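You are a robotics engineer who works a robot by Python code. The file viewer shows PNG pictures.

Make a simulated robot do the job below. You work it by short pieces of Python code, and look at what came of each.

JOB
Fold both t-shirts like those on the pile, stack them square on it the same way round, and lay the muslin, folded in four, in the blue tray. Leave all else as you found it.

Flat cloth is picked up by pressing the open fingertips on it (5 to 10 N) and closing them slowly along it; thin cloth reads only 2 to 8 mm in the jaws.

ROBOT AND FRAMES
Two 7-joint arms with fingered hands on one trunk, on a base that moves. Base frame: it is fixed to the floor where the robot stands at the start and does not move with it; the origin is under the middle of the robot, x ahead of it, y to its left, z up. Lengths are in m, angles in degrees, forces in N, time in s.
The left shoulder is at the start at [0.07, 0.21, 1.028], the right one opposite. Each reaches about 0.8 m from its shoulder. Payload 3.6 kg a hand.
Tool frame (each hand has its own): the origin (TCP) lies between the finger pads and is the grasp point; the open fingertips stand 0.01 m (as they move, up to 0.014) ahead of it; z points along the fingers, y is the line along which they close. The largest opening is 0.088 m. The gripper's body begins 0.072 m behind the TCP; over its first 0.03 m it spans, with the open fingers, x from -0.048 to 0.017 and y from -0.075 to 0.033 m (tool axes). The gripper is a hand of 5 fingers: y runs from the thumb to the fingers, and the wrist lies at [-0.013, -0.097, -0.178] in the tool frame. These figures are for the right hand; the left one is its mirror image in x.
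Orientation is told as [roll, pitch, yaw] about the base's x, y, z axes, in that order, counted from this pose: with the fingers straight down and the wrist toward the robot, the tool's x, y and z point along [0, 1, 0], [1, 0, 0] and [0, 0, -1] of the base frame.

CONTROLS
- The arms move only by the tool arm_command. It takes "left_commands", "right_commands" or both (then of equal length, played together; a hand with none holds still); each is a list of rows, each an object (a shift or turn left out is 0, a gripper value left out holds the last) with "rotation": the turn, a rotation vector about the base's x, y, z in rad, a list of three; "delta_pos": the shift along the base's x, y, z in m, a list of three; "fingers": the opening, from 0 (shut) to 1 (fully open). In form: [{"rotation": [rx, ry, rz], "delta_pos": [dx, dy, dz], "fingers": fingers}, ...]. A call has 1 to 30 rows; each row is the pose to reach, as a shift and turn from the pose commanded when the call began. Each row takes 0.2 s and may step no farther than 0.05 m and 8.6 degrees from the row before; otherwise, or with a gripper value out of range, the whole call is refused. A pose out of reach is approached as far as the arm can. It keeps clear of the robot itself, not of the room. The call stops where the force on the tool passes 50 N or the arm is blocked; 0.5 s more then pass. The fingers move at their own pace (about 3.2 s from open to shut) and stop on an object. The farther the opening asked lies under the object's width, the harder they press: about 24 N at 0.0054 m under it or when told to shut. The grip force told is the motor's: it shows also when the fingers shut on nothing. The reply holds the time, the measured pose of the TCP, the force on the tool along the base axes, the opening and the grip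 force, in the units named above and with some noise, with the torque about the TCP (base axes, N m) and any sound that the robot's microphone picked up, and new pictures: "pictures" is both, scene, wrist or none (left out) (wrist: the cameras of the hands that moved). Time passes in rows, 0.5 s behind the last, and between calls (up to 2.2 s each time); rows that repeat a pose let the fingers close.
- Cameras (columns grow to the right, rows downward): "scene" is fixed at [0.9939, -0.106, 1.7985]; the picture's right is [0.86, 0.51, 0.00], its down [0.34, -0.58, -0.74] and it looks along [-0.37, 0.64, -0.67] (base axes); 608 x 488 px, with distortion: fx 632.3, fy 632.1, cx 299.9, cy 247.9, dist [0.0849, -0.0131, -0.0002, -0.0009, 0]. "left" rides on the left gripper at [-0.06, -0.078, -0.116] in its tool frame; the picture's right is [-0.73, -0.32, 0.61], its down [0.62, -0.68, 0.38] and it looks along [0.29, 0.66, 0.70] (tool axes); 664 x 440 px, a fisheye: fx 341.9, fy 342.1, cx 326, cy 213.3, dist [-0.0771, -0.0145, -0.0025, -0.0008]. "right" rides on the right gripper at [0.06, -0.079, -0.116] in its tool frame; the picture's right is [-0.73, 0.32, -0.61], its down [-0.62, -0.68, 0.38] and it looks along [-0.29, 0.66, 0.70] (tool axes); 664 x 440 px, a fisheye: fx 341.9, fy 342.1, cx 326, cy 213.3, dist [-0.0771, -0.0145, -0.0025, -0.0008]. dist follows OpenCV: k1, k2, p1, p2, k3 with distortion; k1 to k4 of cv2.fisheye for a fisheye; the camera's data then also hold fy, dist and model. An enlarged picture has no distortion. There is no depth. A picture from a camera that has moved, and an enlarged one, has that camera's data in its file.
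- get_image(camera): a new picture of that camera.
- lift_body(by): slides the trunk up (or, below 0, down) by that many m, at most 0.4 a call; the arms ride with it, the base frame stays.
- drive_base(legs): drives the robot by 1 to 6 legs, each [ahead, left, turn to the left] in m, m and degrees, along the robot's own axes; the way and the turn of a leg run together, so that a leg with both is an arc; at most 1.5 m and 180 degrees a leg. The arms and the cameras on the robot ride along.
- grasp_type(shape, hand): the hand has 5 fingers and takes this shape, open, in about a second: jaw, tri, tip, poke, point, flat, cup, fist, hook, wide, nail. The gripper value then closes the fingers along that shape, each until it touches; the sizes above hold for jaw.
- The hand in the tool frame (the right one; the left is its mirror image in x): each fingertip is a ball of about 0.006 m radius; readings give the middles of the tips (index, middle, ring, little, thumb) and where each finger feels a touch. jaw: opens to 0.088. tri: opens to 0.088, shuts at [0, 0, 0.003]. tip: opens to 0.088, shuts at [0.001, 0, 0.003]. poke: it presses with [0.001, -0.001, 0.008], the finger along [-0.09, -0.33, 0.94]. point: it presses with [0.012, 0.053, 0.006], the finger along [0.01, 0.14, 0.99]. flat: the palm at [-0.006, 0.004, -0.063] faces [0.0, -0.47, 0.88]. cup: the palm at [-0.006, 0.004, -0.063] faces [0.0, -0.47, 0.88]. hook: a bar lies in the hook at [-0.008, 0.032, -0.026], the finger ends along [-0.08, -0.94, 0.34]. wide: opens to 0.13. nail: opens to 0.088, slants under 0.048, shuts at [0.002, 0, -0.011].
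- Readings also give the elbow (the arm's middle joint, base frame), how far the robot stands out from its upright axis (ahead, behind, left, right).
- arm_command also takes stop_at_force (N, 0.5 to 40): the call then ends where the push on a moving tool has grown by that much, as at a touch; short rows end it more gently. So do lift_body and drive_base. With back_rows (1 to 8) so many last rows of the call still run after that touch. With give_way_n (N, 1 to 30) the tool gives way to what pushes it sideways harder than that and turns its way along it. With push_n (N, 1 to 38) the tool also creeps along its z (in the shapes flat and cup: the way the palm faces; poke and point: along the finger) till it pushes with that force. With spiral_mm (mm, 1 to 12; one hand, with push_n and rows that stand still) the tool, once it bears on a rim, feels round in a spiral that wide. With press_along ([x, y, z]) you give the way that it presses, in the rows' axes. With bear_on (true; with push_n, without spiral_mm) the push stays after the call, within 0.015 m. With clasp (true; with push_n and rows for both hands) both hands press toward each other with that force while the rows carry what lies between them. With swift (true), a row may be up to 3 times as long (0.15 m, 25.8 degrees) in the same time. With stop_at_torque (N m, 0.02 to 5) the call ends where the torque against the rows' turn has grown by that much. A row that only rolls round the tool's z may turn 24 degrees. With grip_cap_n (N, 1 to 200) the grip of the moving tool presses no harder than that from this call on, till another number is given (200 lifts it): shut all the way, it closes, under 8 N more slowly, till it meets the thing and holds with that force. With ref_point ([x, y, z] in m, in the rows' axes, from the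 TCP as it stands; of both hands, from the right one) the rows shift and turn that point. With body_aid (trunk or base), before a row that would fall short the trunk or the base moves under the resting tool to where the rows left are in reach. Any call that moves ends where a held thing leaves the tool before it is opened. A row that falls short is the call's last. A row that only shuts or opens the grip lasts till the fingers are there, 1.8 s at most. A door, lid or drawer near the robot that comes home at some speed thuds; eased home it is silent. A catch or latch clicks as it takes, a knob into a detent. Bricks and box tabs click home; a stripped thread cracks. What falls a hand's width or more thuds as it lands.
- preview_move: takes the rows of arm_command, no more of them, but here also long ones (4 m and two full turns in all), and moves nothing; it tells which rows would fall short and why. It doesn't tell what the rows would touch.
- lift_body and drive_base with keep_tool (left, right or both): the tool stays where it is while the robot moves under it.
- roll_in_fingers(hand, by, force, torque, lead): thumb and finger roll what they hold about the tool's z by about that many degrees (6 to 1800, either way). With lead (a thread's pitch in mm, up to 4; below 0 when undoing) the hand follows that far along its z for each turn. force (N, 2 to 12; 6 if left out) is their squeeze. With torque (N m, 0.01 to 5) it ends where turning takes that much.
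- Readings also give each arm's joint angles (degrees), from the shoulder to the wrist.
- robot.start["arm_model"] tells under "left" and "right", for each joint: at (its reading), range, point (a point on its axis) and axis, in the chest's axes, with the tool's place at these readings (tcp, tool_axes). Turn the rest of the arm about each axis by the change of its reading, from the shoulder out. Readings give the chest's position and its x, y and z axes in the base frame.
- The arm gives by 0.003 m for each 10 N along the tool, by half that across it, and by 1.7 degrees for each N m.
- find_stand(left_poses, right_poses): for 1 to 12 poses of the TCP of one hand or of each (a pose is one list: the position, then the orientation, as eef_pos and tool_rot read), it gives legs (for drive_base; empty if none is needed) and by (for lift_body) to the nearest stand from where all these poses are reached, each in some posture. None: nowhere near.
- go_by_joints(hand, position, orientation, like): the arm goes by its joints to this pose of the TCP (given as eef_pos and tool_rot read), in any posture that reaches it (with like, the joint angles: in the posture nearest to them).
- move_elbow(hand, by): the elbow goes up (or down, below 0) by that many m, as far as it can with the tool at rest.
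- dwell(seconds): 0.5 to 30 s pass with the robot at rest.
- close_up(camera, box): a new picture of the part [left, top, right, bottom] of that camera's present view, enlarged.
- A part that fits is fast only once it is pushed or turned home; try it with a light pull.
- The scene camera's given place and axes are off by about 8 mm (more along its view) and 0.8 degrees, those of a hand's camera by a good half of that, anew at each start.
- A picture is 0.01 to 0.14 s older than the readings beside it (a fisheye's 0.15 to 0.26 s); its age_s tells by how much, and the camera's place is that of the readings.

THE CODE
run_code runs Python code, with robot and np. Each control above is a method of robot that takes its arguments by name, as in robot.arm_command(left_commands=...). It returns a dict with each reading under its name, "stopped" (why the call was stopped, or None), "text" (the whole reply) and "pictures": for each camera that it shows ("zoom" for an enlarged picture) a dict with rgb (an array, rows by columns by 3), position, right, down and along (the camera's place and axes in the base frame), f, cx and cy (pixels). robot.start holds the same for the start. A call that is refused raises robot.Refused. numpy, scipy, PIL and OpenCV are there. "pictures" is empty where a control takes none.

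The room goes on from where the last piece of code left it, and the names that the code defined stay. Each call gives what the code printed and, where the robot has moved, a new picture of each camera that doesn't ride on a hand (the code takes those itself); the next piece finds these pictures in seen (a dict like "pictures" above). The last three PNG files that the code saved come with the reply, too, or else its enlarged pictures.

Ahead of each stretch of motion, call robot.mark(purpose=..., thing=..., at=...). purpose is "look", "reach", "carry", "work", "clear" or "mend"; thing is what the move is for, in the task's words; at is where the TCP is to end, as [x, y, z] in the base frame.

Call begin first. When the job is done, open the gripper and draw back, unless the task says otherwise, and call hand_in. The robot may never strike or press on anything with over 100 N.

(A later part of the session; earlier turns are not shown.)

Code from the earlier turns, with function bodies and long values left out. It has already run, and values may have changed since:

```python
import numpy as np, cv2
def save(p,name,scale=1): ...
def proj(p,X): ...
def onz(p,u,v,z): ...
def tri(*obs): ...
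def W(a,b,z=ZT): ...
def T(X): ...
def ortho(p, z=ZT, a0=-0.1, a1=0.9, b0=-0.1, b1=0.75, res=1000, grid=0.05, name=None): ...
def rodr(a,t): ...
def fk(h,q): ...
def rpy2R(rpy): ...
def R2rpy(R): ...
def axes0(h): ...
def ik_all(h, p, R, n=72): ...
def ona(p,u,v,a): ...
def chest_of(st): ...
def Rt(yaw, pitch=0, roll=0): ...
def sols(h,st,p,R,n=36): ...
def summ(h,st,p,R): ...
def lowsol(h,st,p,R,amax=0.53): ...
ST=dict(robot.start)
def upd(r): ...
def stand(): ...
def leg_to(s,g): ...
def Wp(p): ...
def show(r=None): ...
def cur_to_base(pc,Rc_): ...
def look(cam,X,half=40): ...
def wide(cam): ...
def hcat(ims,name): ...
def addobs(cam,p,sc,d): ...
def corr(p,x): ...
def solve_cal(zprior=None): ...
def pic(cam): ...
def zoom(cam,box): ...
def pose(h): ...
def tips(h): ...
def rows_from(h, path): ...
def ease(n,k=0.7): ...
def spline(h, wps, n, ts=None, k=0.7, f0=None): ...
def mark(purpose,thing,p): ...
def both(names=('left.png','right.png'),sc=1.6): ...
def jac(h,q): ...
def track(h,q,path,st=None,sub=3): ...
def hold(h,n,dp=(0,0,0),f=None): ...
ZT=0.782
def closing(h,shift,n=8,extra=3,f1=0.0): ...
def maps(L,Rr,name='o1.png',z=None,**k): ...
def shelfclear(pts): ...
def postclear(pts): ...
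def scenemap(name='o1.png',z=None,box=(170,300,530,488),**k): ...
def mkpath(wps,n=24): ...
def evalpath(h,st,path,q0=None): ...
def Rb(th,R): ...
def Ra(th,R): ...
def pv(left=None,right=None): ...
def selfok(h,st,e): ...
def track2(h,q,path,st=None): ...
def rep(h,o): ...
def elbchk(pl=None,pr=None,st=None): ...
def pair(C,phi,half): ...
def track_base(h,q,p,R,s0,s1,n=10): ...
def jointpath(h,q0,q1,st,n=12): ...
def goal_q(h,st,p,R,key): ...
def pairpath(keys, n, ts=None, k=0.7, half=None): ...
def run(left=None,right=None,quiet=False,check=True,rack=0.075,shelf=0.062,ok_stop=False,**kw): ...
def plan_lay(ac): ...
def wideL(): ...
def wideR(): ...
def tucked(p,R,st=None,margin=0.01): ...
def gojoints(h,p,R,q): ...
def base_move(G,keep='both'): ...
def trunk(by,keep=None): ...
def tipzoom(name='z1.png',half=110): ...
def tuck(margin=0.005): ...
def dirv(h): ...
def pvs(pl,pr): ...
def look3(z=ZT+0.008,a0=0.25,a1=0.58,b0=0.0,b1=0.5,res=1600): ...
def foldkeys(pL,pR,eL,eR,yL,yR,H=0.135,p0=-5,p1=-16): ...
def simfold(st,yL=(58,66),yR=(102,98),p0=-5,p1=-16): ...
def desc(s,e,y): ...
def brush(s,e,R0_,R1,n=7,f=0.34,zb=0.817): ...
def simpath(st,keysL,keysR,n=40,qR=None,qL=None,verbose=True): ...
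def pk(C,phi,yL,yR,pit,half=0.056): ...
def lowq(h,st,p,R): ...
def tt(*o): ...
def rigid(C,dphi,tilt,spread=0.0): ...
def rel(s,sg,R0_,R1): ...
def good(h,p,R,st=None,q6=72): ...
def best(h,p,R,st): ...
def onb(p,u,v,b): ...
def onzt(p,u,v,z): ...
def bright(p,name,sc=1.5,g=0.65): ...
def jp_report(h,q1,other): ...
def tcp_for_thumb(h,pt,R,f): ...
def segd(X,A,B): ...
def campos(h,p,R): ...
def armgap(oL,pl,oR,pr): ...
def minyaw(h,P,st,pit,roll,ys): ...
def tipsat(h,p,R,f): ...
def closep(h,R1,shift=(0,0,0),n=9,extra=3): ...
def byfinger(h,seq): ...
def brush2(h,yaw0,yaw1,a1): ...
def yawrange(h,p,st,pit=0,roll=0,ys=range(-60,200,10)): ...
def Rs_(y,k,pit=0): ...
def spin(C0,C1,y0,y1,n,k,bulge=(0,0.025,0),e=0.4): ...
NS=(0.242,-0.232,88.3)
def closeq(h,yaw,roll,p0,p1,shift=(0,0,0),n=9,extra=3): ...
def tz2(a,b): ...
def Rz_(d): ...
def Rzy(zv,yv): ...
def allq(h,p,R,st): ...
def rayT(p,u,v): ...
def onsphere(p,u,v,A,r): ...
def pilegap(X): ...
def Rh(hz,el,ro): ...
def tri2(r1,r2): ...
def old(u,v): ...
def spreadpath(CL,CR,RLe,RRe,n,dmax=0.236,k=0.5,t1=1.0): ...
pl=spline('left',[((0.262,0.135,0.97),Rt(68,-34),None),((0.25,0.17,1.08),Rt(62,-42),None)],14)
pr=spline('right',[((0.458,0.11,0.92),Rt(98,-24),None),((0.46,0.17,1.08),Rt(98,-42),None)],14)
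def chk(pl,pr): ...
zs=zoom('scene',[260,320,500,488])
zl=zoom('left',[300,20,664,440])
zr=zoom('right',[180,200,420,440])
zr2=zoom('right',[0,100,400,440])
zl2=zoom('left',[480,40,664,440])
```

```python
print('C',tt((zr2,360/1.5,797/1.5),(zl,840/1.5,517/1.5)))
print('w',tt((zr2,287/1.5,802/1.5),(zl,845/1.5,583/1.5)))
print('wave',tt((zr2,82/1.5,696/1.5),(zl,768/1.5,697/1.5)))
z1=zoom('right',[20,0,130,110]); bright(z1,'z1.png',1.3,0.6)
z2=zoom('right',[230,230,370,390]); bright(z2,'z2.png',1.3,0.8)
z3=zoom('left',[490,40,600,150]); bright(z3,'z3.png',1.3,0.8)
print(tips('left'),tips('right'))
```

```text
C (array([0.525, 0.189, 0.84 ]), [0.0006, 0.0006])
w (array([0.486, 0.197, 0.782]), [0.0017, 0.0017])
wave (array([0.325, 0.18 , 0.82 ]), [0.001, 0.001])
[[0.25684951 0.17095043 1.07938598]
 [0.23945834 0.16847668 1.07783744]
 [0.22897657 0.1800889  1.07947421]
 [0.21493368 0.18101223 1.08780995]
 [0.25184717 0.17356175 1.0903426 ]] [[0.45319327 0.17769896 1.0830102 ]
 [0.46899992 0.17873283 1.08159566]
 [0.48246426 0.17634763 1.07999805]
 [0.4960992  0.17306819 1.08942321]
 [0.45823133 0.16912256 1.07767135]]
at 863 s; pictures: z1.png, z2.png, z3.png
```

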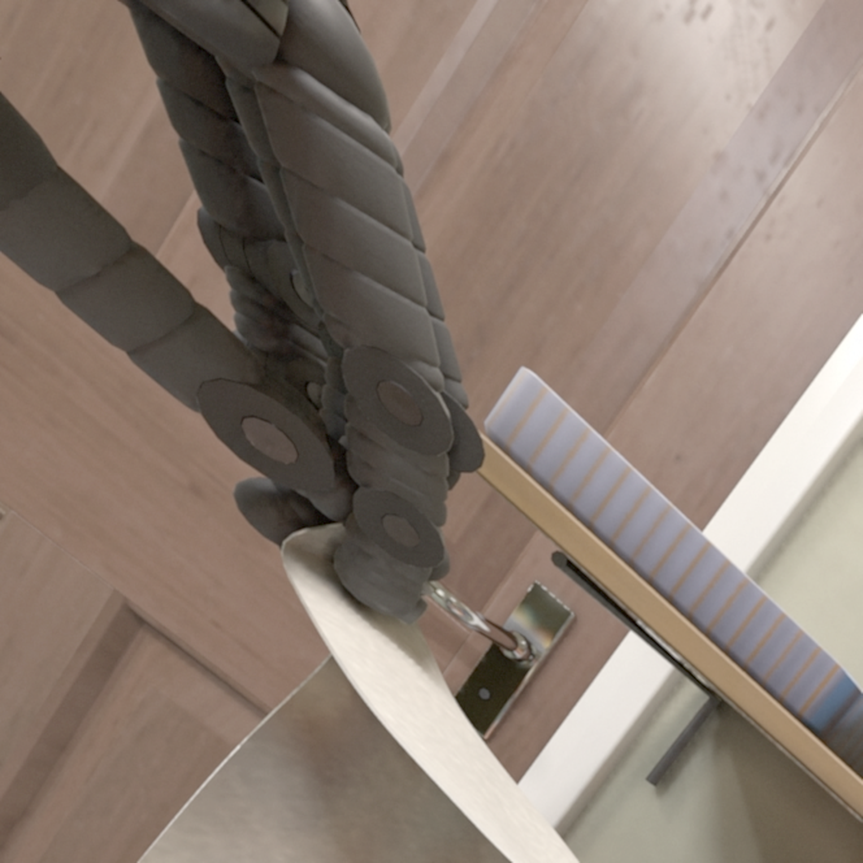

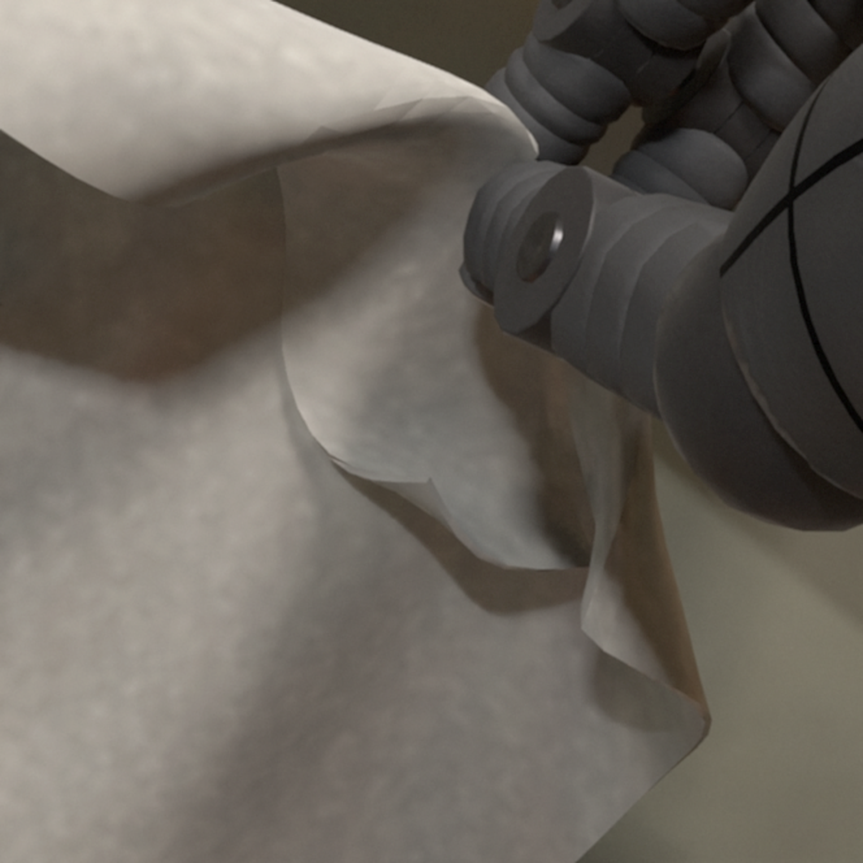

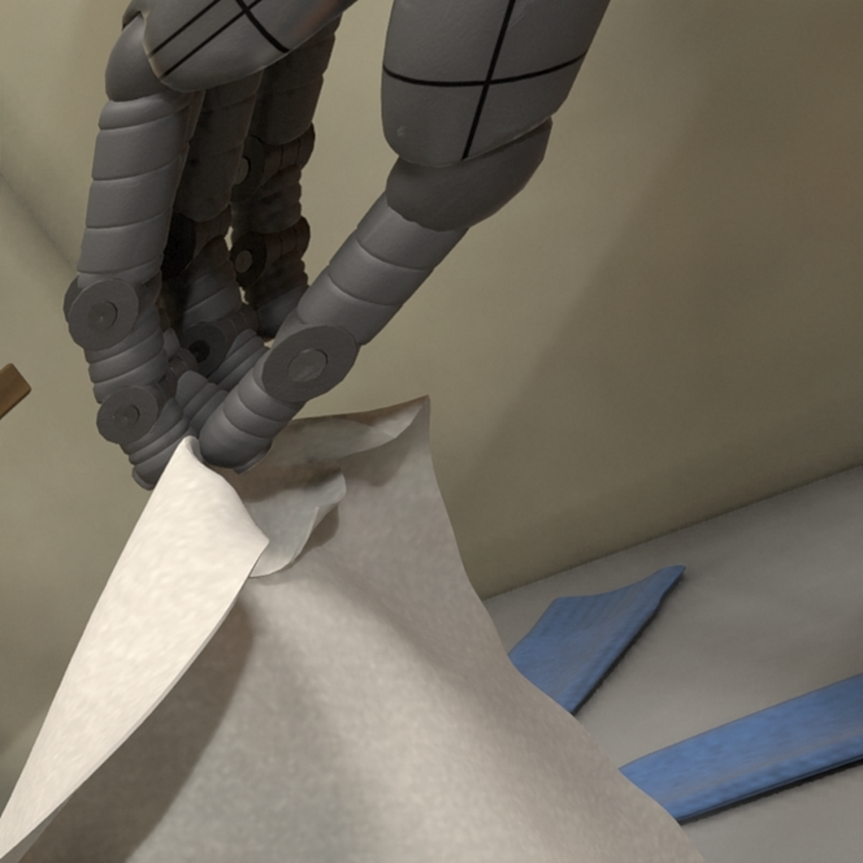

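```python
ts=[0.30,0.50,0.74,1.0]
pl=spline('left',[((0.272,0.285,1.062),Rt(68,-42),None),((0.275,0.225,1.022),Rt(72,-40),None),((0.278,0.13,0.975),Rt(77,-36),None),((0.28,0.06,0.935),Rt(80,-30),None)],22,ts=ts)
pr=spline('right',[((0.480,0.285,1.048),Rt(96,-42),None),((0.483,0.225,1.007),Rt(95,-40),None),((0.486,0.13,0.960),Rt(94,-35),None),((0.488,0.06,0.920),Rt(93,-28),None)],22,ts=ts)
print([round(float(np.linalg.norm(a[0]-b[0])),3) for a,b in zip(pl,pr)])
print(np.round([a[0] for a in pl],3))
chk(pl,pr)
```

```text
[0.21, 0.21, 0.21, 0.209, 0.209, 0.209, 0.208, 0.209, 0.209, 0.209, 0.209, 0.209, 0.209, 0.209, 0.209, 0.209, 0.209, 0.209, 0.209, 0.209, 0.209, 0.209]
[[0.252 0.184 1.08 ]
 [0.254 0.202 1.079]
 [0.258 0.222 1.078]
 [0.261 0.243 1.077]
 [0.265 0.261 1.074]
 [0.268 0.275 1.07 ]
 [0.271 0.283 1.065]
 [0.272 0.284 1.06 ]
 [0.273 0.271 1.049]
 [0.274 0.248 1.036]
 [0.275 0.225 1.022]
 [0.276 0.202 1.01 ]
 [0.277 0.176 0.997]
 [0.277 0.152 0.986]
 [0.278 0.131 0.976]
 [0.278 0.114 0.966]
 [0.279 0.1   0.958]
 [0.279 0.087 0.951]
 [0.28  0.077 0.946]
 [0.28  0.069 0.941]
 [0.28  0.064 0.937]
 [0.28  0.06  0.935]]
every row is in reach
  left shelf 0.170 rack 0.383 q6 -78 q4 55..94 flags [] end [ 52   9 -93  94 -16 -78  92] [-0.05 -0.13  1.09]
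  right shelf 0.183 rack 0.105 q6 -44 q4 68..109 flags [] end [ -6  15  10 109  30 -41 -15] [ 0.47 -0.39  0.98]
armgap [0.19  0.184 0.208 0.118]
at 863 s; pictures: scene
```

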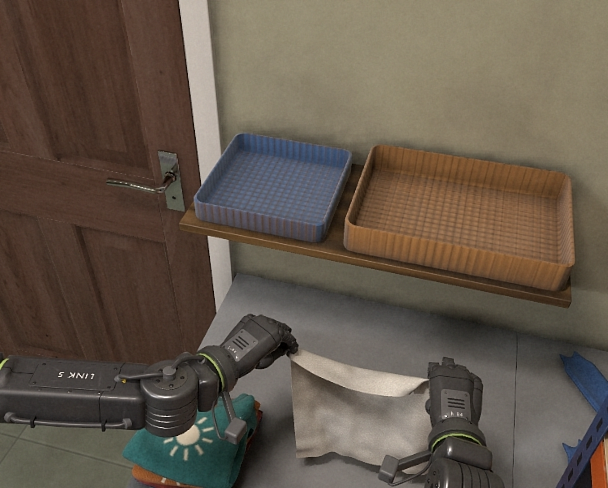

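```python
ts=[0.30,0.55,0.78,1.0]
pl=spline('left',[((0.272,0.29,1.052),Rt(68,-42),None),((0.275,0.20,1.012),Rt(70,-41),None),((0.278,0.115,0.972),Rt(73,-38),None),((0.28,0.06,0.935),Rt(75,-35),None)],22,ts=ts)
pr=spline('right',[((0.480,0.29,1.040),Rt(96,-42),None),((0.483,0.20,0.999),Rt(95,-40),None),((0.486,0.115,0.958),Rt(94,-35),None),((0.488,0.06,0.920),Rt(93,-28),None)],22,ts=ts)
chk(pl,pr)
mark('work','muslin',(0.488,0.06,0.92))
r=run(left=pl,right=pr)
L_,R_=both()
```

```text
every row is in reach
  left shelf 0.165 rack 0.397 q6 -72 q4 51..95 flags [] end [ 50  12 -94  95 -24 -72  93] [-0.06 -0.14  1.08]
  right shelf 0.178 rack 0.105 q6 -44 q4 65..109 flags [] end [ -6  15  10 109  30 -41 -15] [ 0.47 -0.39  0.98]
armgap [0.205 0.19  0.208 0.131]
stopped: None t 868.0
left [0.2805 0.0602 0.935 ] [  0.4 -35.   74.8] F [-1.4  2.1 -2. ] w 0.0 g 24.5 elb [-0.06 -0.14  1.08] q [ 50  13 -93  96 -24 -72  92]
right [0.488  0.0594 0.9203] [ -0.1 -27.9  92.9] F [ 1.5 -2.  -0.6] w 0.0058 g 13.9 elb [ 0.47 -0.4   0.98] q [ -5  14  10 109  28 -42 -14]
stand [ 0.169 -0.45  87.9    1.28 ] out [0.56, 0.27, 0.3, 0.36]
at 868 s; pictures: scene, left.png, right.png
```

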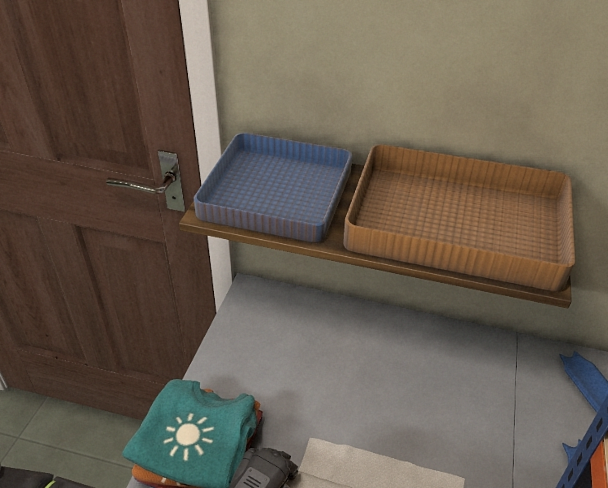

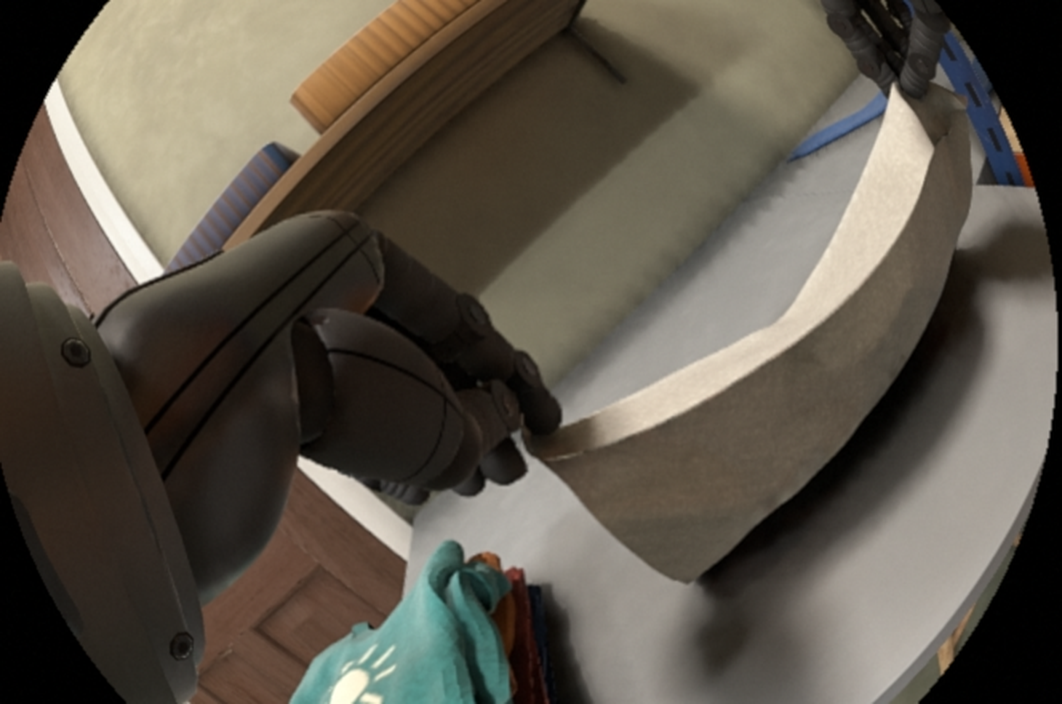

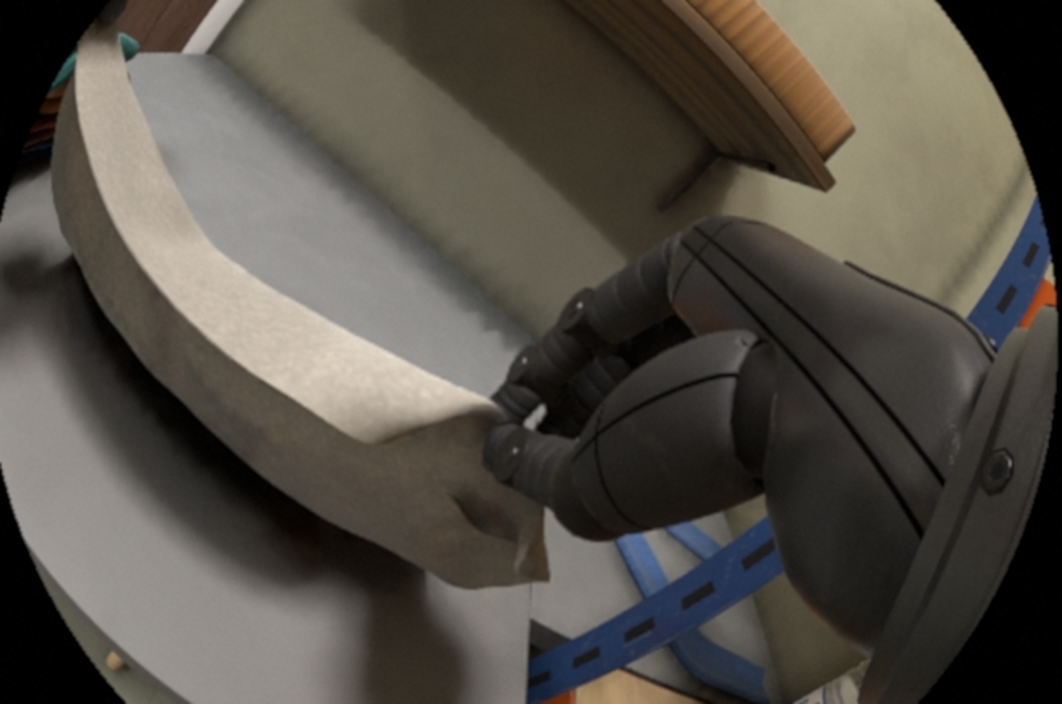

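```python
zs=zoom('scene',[270,400,500,488]); save(zs,'zs.png',1.5)
ortho(zs,z=ZT+0.003,a0=0.2,a1=0.64,b0=0.08,b1=0.32,res=2400,grid=0.02,name='o1.png')
zr=zoom('right',[230,230,370,390]); bright(zr,'z2.png',1.2,0.6)
```

```text
at 868 s; pictures: zs.png, o1.png, z2.png
```

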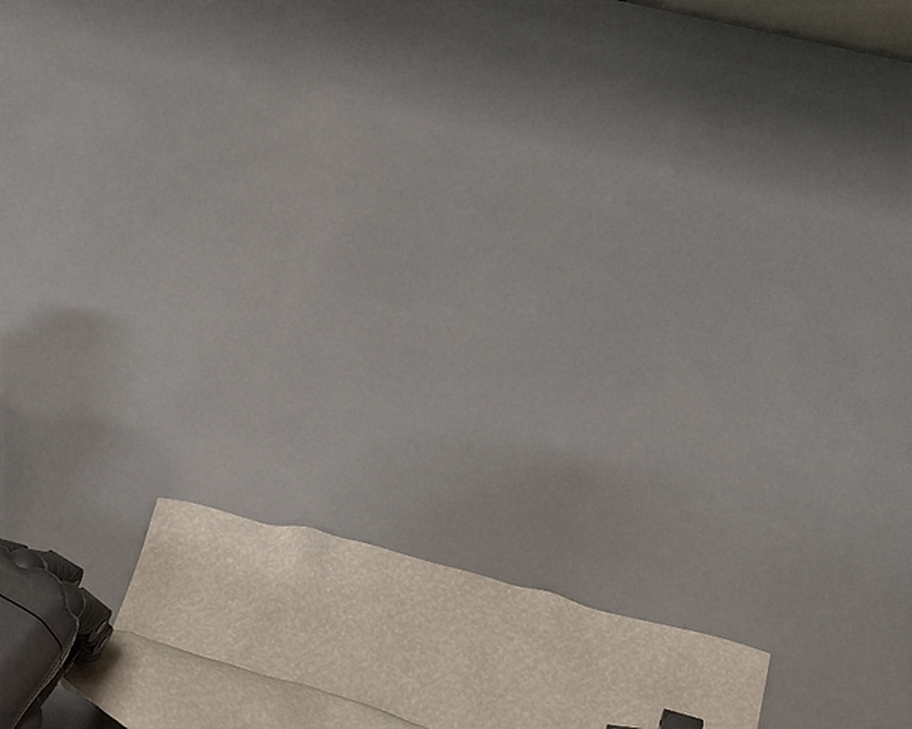

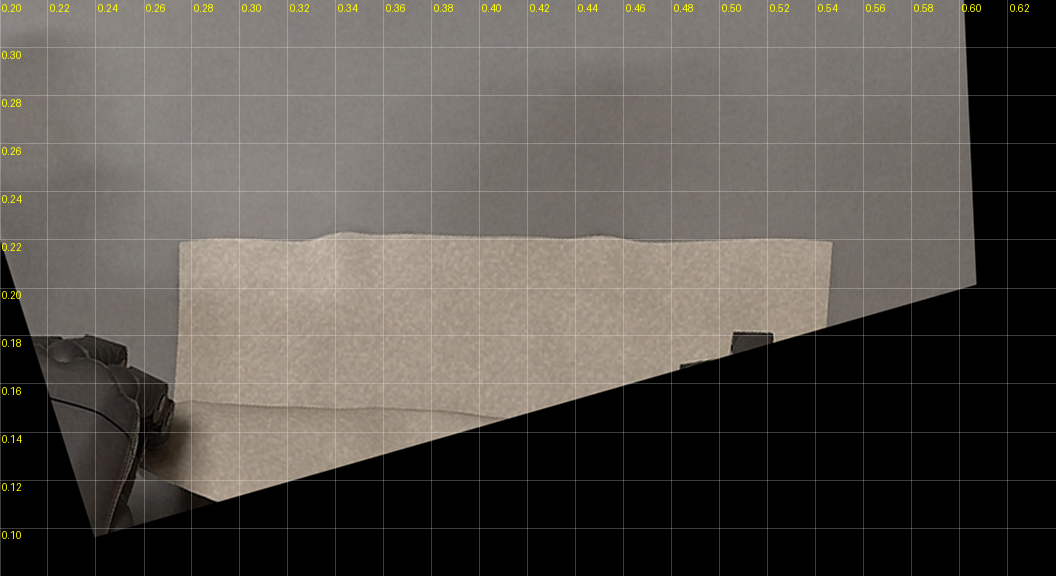

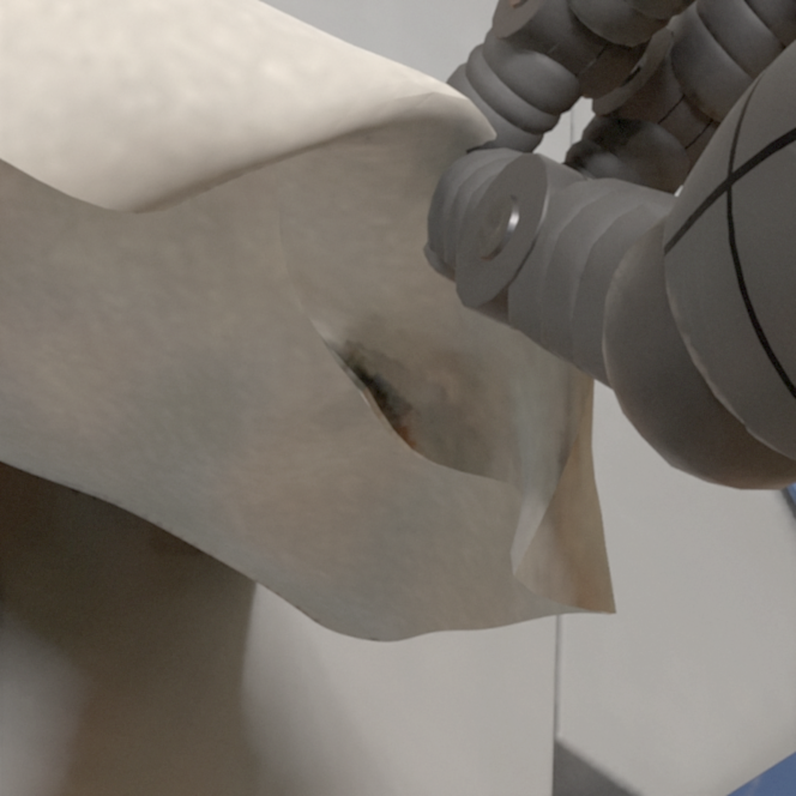

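```python
pl=spline('left',[((0.281,0.105,0.903),Rt(78,-28),None),((0.281,0.155,0.862),Rt(81,-20),None),((0.281,0.188,0.822),Rt(84,-14),None)],12)
pr=spline('right',[((0.489,0.100,0.890),Rt(92,-20),None),((0.489,0.143,0.853),Rt(91,-12),None),((0.489,0.172,0.820),Rt(90,-5),None)],12)
chk(pl,pr)
mark('work','muslin',(0.489,0.172,0.82))
r=run(left=pl,right=pr)
L_,R_=both()
zs=zoom('scene',[270,400,500,488])
ortho(zs,z=ZT+0.003,a0=0.2,a1=0.64,b0=0.08,b1=0.32,res=2400,grid=0.02,name='o1.png');
```

```text
every row is in reach
  left shelf 0.288 rack 0.360 q6 -72 q4 17..93 flags [(10, 'X'), (11, 'X')] end [ 54 -19 -86  17   4 -33  81] [ 0.1  -0.15  1.12]
  right shelf 0.280 rack 0.116 q6 -48 q4 59..108 flags [] end [ 28  11   2  59  18 -47 -13] [ 0.45 -0.23  1.03]
armgap [0.173 0.17  0.208 0.1  ]
stopped: None t 871.3
left [0.2819 0.1888 0.8206] [ -0.2 -14.3  84.1] F [-0.9  1.  -1. ] w 0.0 g 23.8 elb [ 0.1  -0.15  1.12] q [ 54 -18 -86  17   3 -33  81]
right [0.4894 0.1725 0.8193] [ 0.1 -5.  90. ] F [ 0.8 -0.9  0.2] w 0.0056 g 14.5 elb [ 0.46 -0.23  1.03] q [ 28  12  -1  59  18 -46 -10]
stand [ 0.169 -0.45  87.9    1.28 ] out [0.68, 0.27, 0.28, 0.35]
at 871 s; pictures: scene, left.png, right.png, o1.png
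```

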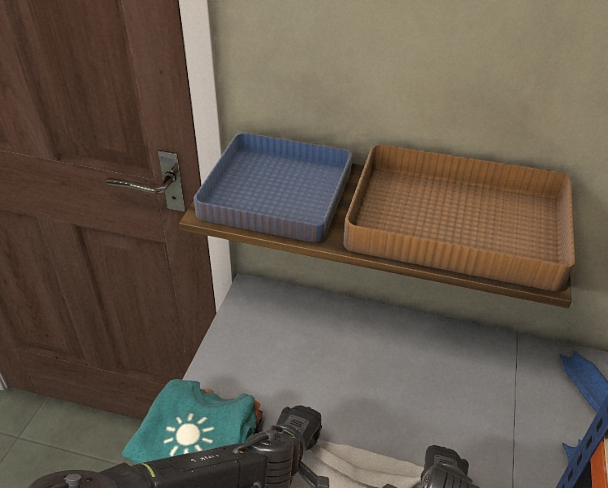

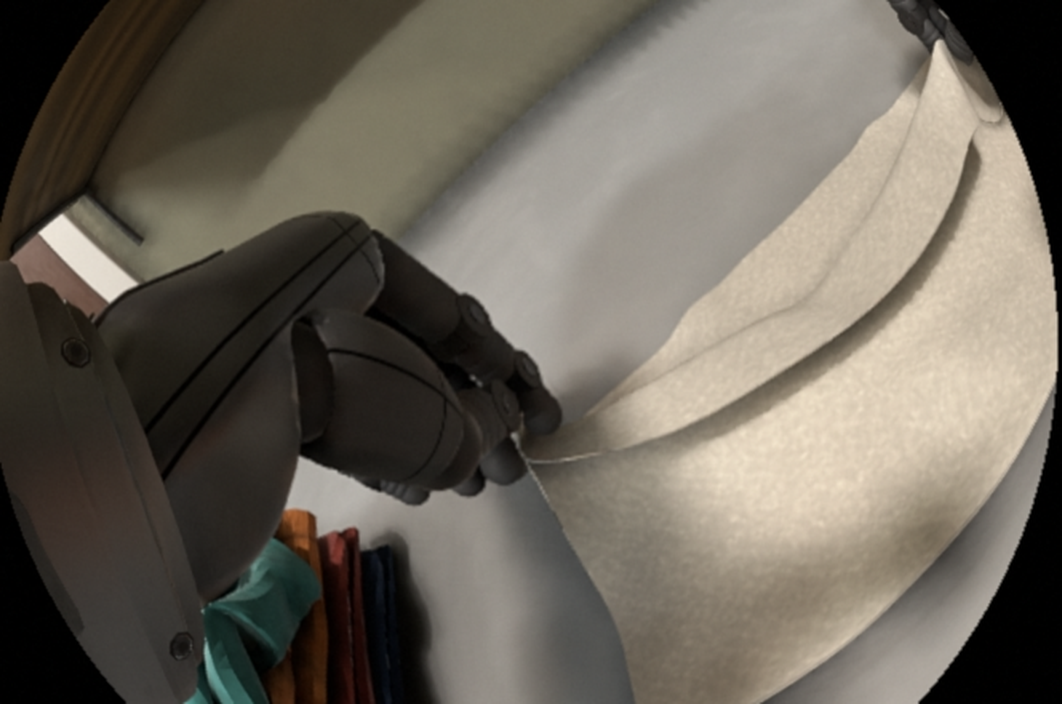

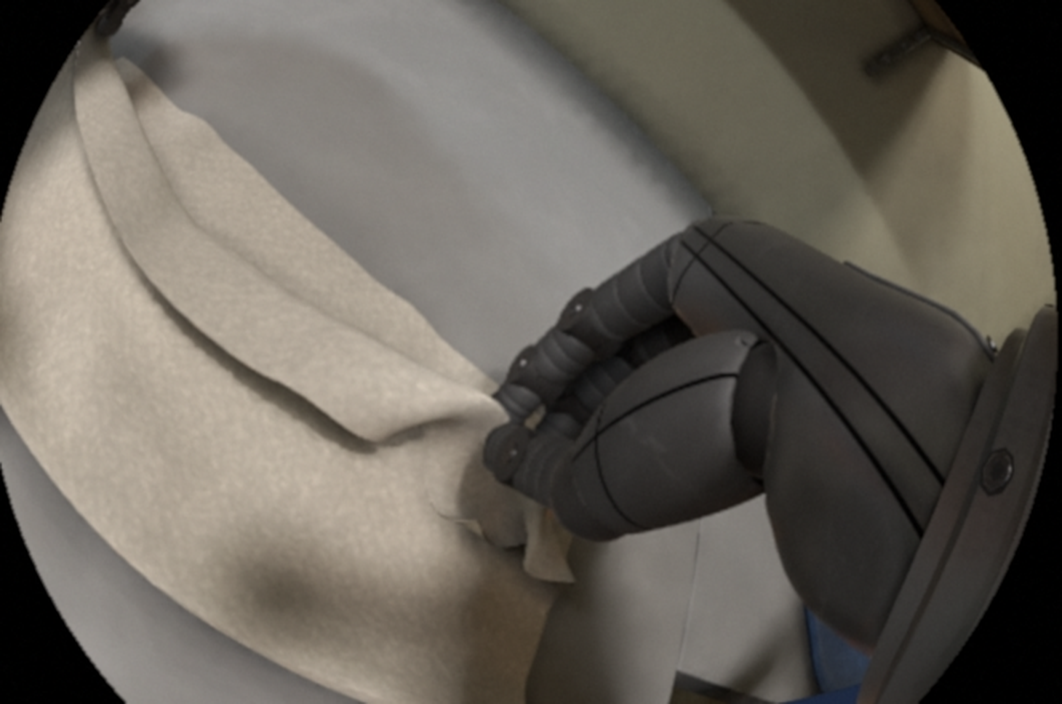

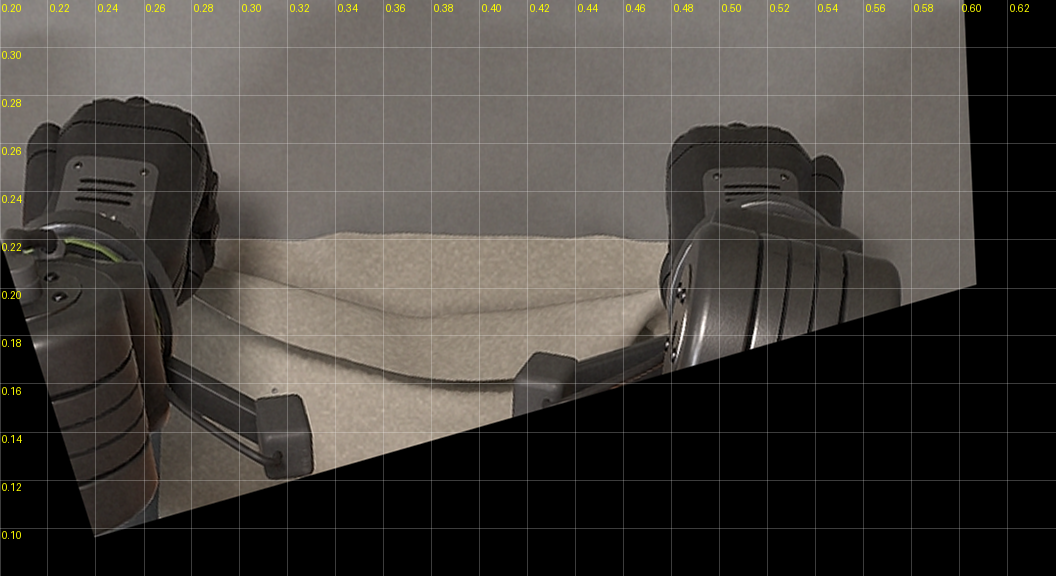

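```python
def simbase(G,dz=0):
    s0=stand(); s1=tuple(G[:3])+(s0[3]+dz,); qq={}
    for h in ('left','right'):
        q=ST[h+'_joint angles']; out=[]
        for t in np.linspace(0,1,11)[1:]:
            o=track2(h,q,[pose(h)+(None,)],st=tuple(np.array(s0)*(1-t)+np.array(s1)*t))[0]; q=o[0]; out.append(o)
        qq[h]=rep(h,out)
    return qq
def reachq(h,p,R,st):
    so=[x for x in sols(h,st,np.array(p,float),R,120) if abs(x[1][5])<78 and x[3]>3 and selfok(h,st,x[2])]
    if not so: return None
    return len(so),int(so[0][1][3]),int(min(x[1][5] for x in so)),int(max(x[1][5] for x in so))
for G in [(0.242,-0.232,88.3),(0.22,-0.30,88),(0.20,-0.34,88)]:
    print(G); simbase(G); st=G+(1.28,)
    print('  L brush',reachq('left',(0.281,0.27,0.80),Rt(84,-10),st))
    for y in (0,15):
        print('  L fold2',y,[reachq('left',p,Rt(y,pt),st) for p,pt in(((0.29,0.15,0.795),-3),((0.40,0.15,0.91),-10),((0.55,0.15,0.80),-10))])
    st=G+(1.397,)
    print('  tray',[reachq('left',p,Rt(90,pt),st) for p,pt in(((0.145,0.50,1.29),-40),((0.145,0.41,1.145),-15),((0.145,0.53,1.145),-25))])
```

```text
(0.242, -0.232, 88.3)
  left shelf 0.288 rack 0.359 q6 -78 q4 37..98 flags [] end [ 38  18 -94  98 -15 -78  94] [-0.03  0.03  1.04]
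  right shelf 0.280 rack 0.116 q6 -56 q4 67..114 flags [] end [-17   8   2 114   8 -55   0] [ 0.5  -0.23  0.98]
  L brush (47, 80, -63, 58)
  L fold2 0 [(81, 87, -72, 72), (71, 93, -72, 72), None]
  L fold2 15 [(66, 93, -64, 64), (68, 99, -67, 67), None]
  tray [(57, 85, -58, 48), (75, 93, -75, 69), (77, 58, -47, 42)]
(0.22, -0.3, 88)
  left shelf 0.288 rack 0.359 q6 -69 q4 32..85 flags [] end [ 43  12 -91  85  -9 -69  91] [-0.02 -0.01  1.06]
  right shelf 0.280 rack 0.116 q6 -56 q4 65..101 flags [] end [ -4  10   1 101  12 -56  -2] [ 0.49 -0.23  0.98]
  L brush (49, 60, -52, 48)
  L fold2 0 [(84, 68, -72, 72), (81, 74, -70, 70), None]
  L fold2 15 [(76, 76, -63, 63), (71, 82, -64, 64), None]
  tray [(71, 58, -45, 40), (81, 71, -65, 61), None]
(0.2, -0.34, 88)
  left shelf 0.288 rack 0.359 q6 -64 q4 27..73 flags [] end [ 49   6 -95  73  -3 -64  94] [-0.   -0.03  1.08]
  right shelf 0.280 rack 0.116 q6 -55 q4 63..92 flags [] end [  4  12   2  92  15 -55  -4] [ 0.48 -0.23  0.98]
  L brush (49, 38, -42, 40)
  L fold2 0 [(83, 52, -68, 68), (76, 57, -64, 64), None]
  L fold2 15 [(84, 62, -60, 60), (65, 68, -58, 58), None]
  tray [(99, 29, -31, 30), (84, 52, -56, 54), None]
at 871 s; pictures: none, as the robot has not moved
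```

```python
for zc in (1.28,1.23):
  st=NS+(zc,)
  for y in (0,15,30):
    print(zc,'L',y,[(a,reachq('left',(a,0.15,0.80),Rt(y,-10),st)) for a in (0.48,0.51,0.53,0.55)])
  for y in (0,15):
    print(zc,'R',y,[(p[0],best('right',p,Rt(y,pt),st)) for p,pt in(((0.29,0.15,0.795),-3),((0.40,0.15,0.91),-6),((0.55,0.15,0.80),-6))])
```

```text
1.28 L 0 [(0.48, (55, 56, -38, 38)), (0.51, None), (0.53, None), (0.55, None)]
1.28 L 15 [(0.48, (47, 64, -35, 35)), (0.51, (25, 56, -24, 21)), (0.53, None), (0.55, None)]
1.28 L 30 [(0.48, (28, 68, -36, -27)), (0.51, (8, 60, -31, -28)), (0.53, None), (0.55, None)]
1.28 R 0 [(0.29, None), (0.4, None), (0.55, None)]
1.28 R 15 [(0.29, None), (0.4, None), (0.55, None)]
1.23 L 0 [(0.48, (69, 68, -49, 49)), (0.51, (53, 60, -41, 41)), (0.53, (28, 54, -29, 29)), (0.55, None)]
1.23 L 15 [(0.48, (53, 75, -46, 46)), (0.51, (46, 68, -39, 31)), (0.53, (35, 62, -33, 30)), (0.55, None)]
1.23 L 30 [(0.48, (33, 79, -47, -30)), (0.51, (38, 72, -43, 39)), (0.53, (28, 66, -38, 38)), (0.55, None)]
1.23 R 0 [(0.29, None), (0.4, None), (0.55, None)]
1.23 R 15 [(0.29, None), (0.4, None), (0.55, None)]
at 871 s; pictures: none, as the robot has not moved
```

```python
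mark('work','muslin',pose('left')[0])
r=base_move(NS,keep='both'); show(r)
L_,R_=both()
ortho(R_,z=ZT+0.003,a0=0.24,a1=0.6,b0=0.04,b1=0.28,res=2600,grid=0.02,name='o1.png');
```

```text
stopped: None t 876.6
left [0.2838 0.186  0.8219] [ -0.3 -14.3  83.7] F [-0.3  1.3 -0.9] w 0.0 g 24.3 elb [-0.03  0.03  1.05] q [ 40  20 -96 100 -14 -78  95]
right [0.4921 0.1695 0.82  ] [ 0.  -5.  90.1] F [ 1.1 -0.6  0.2] w 0.0056 g 14.3 elb [ 0.5  -0.24  0.98] q [-16   8   0 114   8 -55   1]
stand [ 0.248 -0.235 87.8    1.28 ] out [0.46, 0.27, 0.34, 0.31]
at 877 s; pictures: scene, left.png, right.png, o1.png
```

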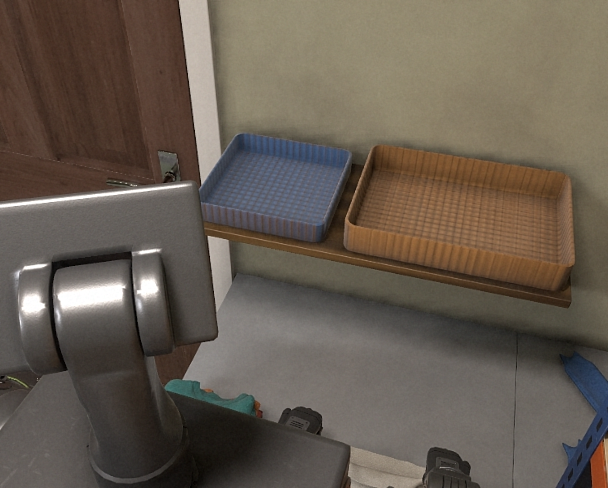

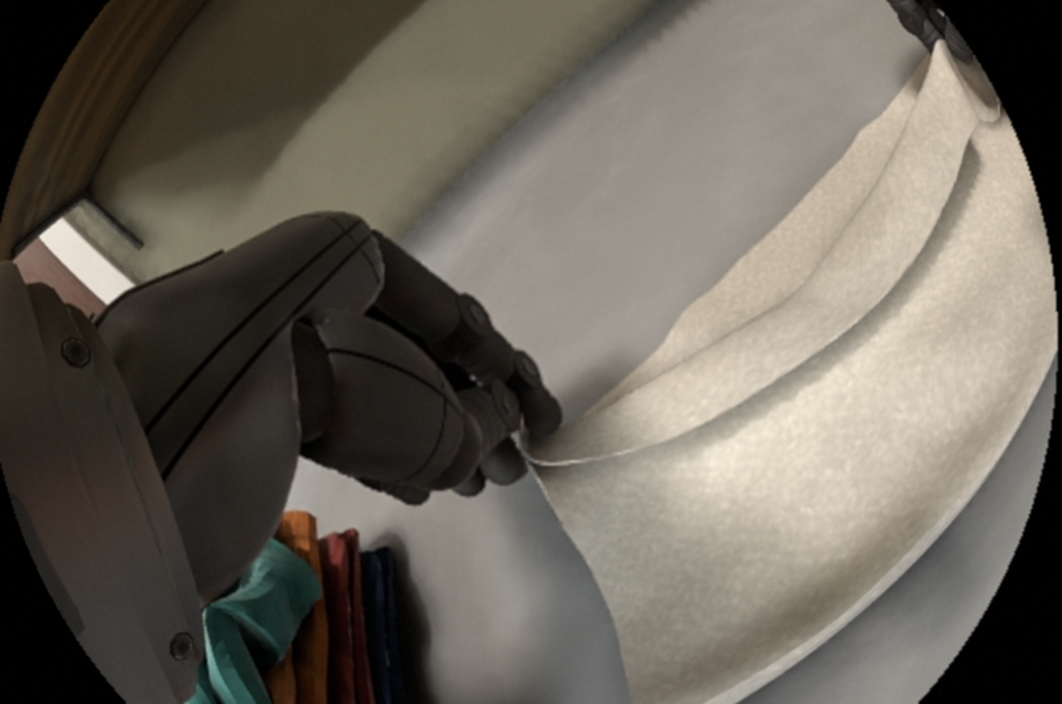

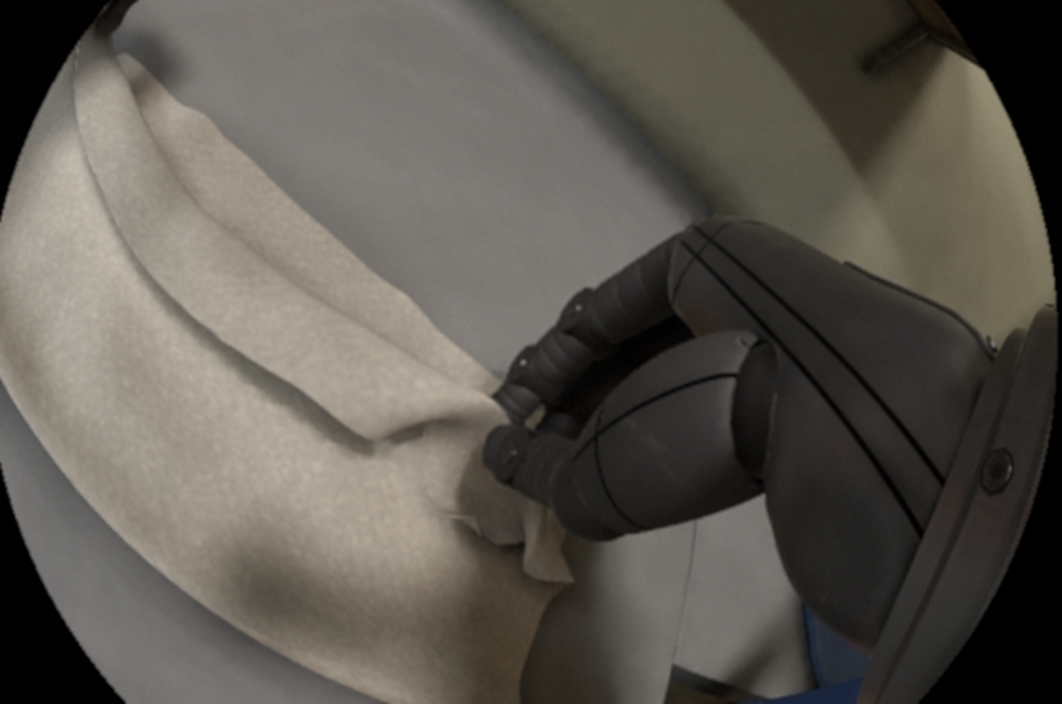

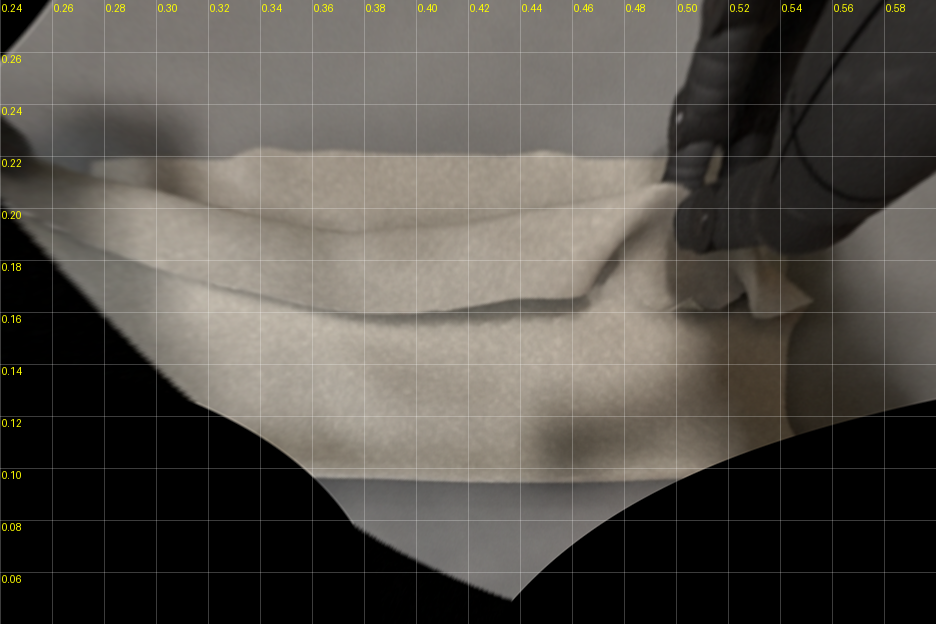

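```python
t0=tips('right')[4]; print(np.round(tips('right'),3))
tab=[(0.000,0.002,0.813,0.0),(0.000,0.004,0.808,0.10),(0.001,0.007,0.805,0.2),(0.002,0.013,0.803,0.3),(0.004,0.022,0.801,0.34),(0.006,0.033,0.800,0.34),(0.008,0.045,0.799,0.34),(0.010,0.057,0.798,0.34),(0.012,0.068,0.798,0.34),(0.013,0.077,0.799,0.34),(0.014,0.083,0.804,0.34),(0.014,0.085,0.815,0.34),(0.014,0.080,0.830,0.34),(0.012,0.068,0.845,0.34),(0.010,0.054,0.855,0.34),(0.009,0.046,0.858,0.34)]
pr=[]
for i,(da,db,z,f) in enumerate(tab):
    R=Rt(90,-5-4*min(1,i/6)); pr.append((tcp_for_thumb('right',(t0[0]+da,t0[1]+db,z),R,f),R,f))
chk(None,pr)
mark('work','muslin',pr[-1][0])
r=run(right=pr)
L_,R_=both()
ortho(R_,z=ZT+0.006,a0=0.24,a1=0.6,b0=0.04,b1=0.28,res=2600,grid=0.02,name='o1.png');
```

```text
[[0.486 0.179 0.819]
 [0.502 0.177 0.818]
 [0.515 0.173 0.82 ]
 [0.528 0.174 0.83 ]
 [0.49  0.168 0.82 ]]
every row is in reach
  right shelf 0.204 rack 0.101 q6 -59 q4 94..112 flags [] end [ -6   9   0 111   9 -59   1] [ 0.51 -0.18  0.98]
stopped: None t 881.0
left [0.2837 0.1863 0.8221] [ -0.3 -14.3  83.7] F [-0.5  1.1 -1.1] w 0.0 g 23.1 elb [-0.03  0.03  1.05] q [ 40  20 -96 100 -14 -78  95]
right [0.4997 0.2358 0.863 ] [ 0.2 -8.9 90.1] F [ 0.5 -1.2 -0.5] w 0.0284 g 0.1 elb [ 0.54 -0.18  0.98] q [ -5  14  -3 111   9 -58   7]
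stand [ 0.248 -0.235 87.8    1.28 ] out [0.53, 0.27, 0.34, 0.34]
at 881 s; pictures: scene, left.png, right.png, o1.png
```

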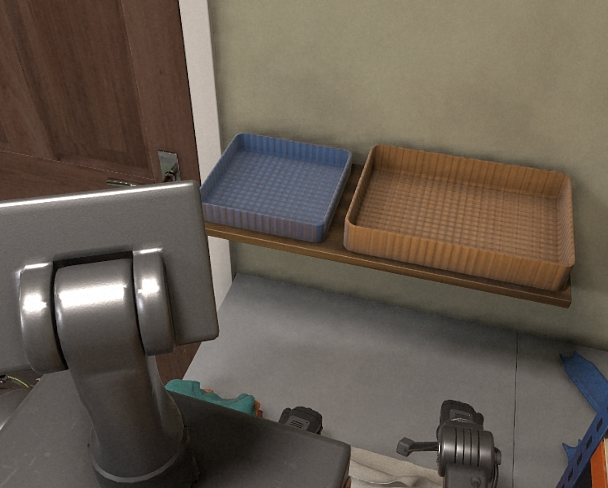

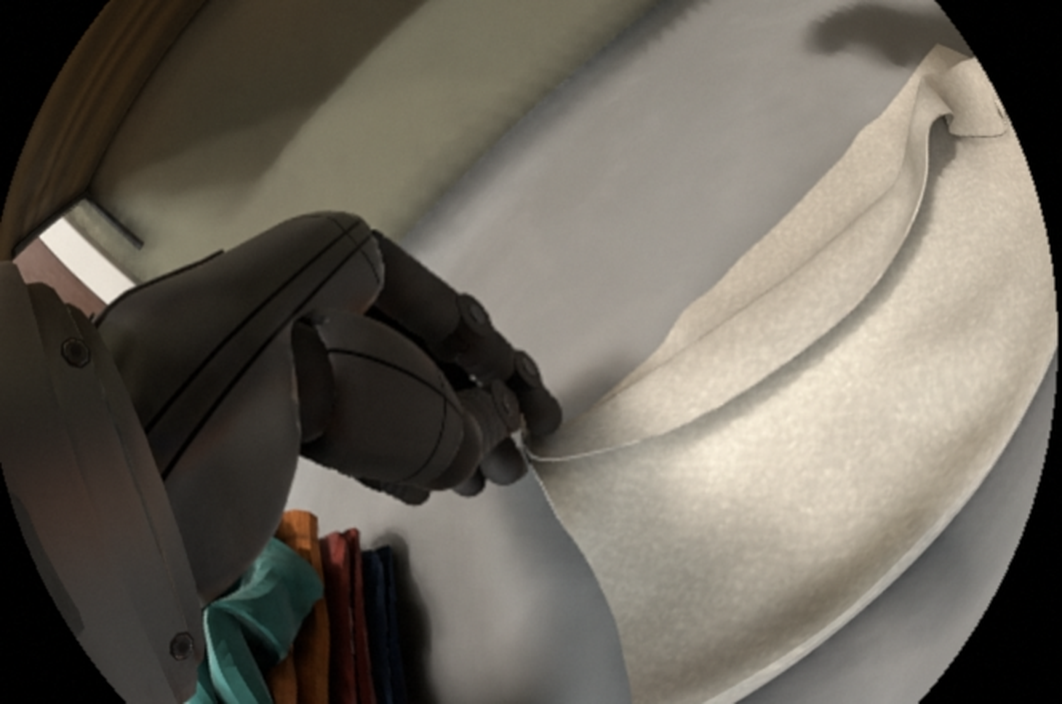

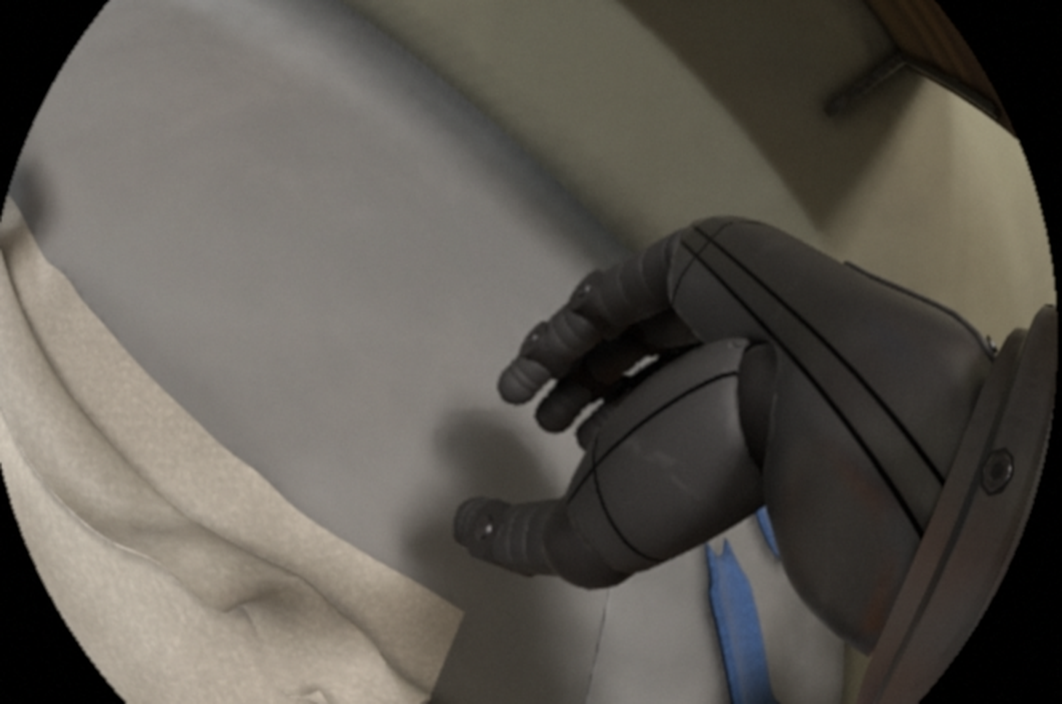

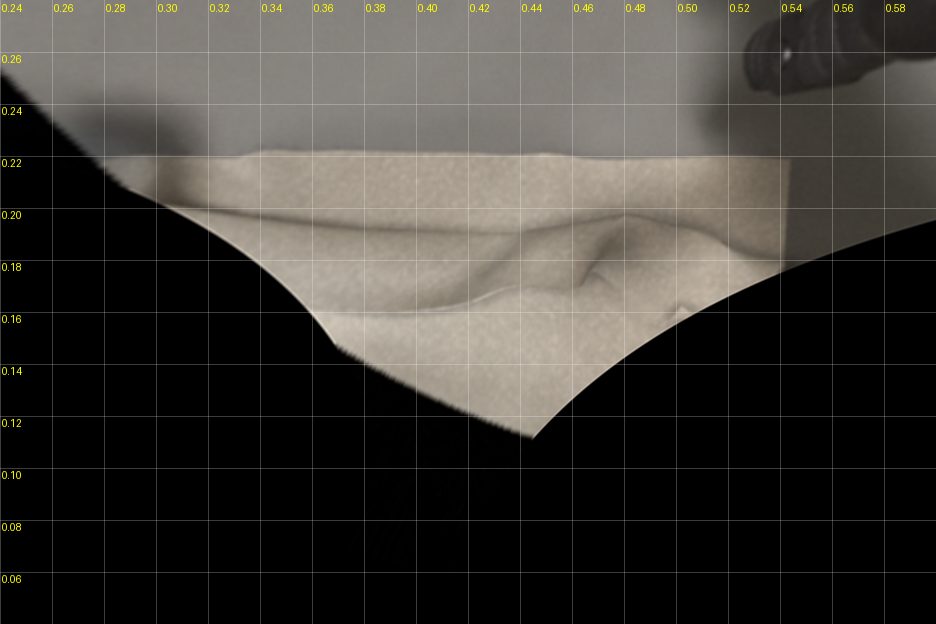

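```python
zl=zoom('left',[540,10,664,130]); bright(zl,'z1.png',1.4,1.1)
zr=zoom('right',[100,300,320,440]); bright(zr,'z2.png',1.4,1.2)
zs=zoom('scene',[340,420,480,488]); bright(zs,'z3.png',1.6,0.9)
```

```text
at 881 s; pictures: z1.png, z2.png, z3.png
```

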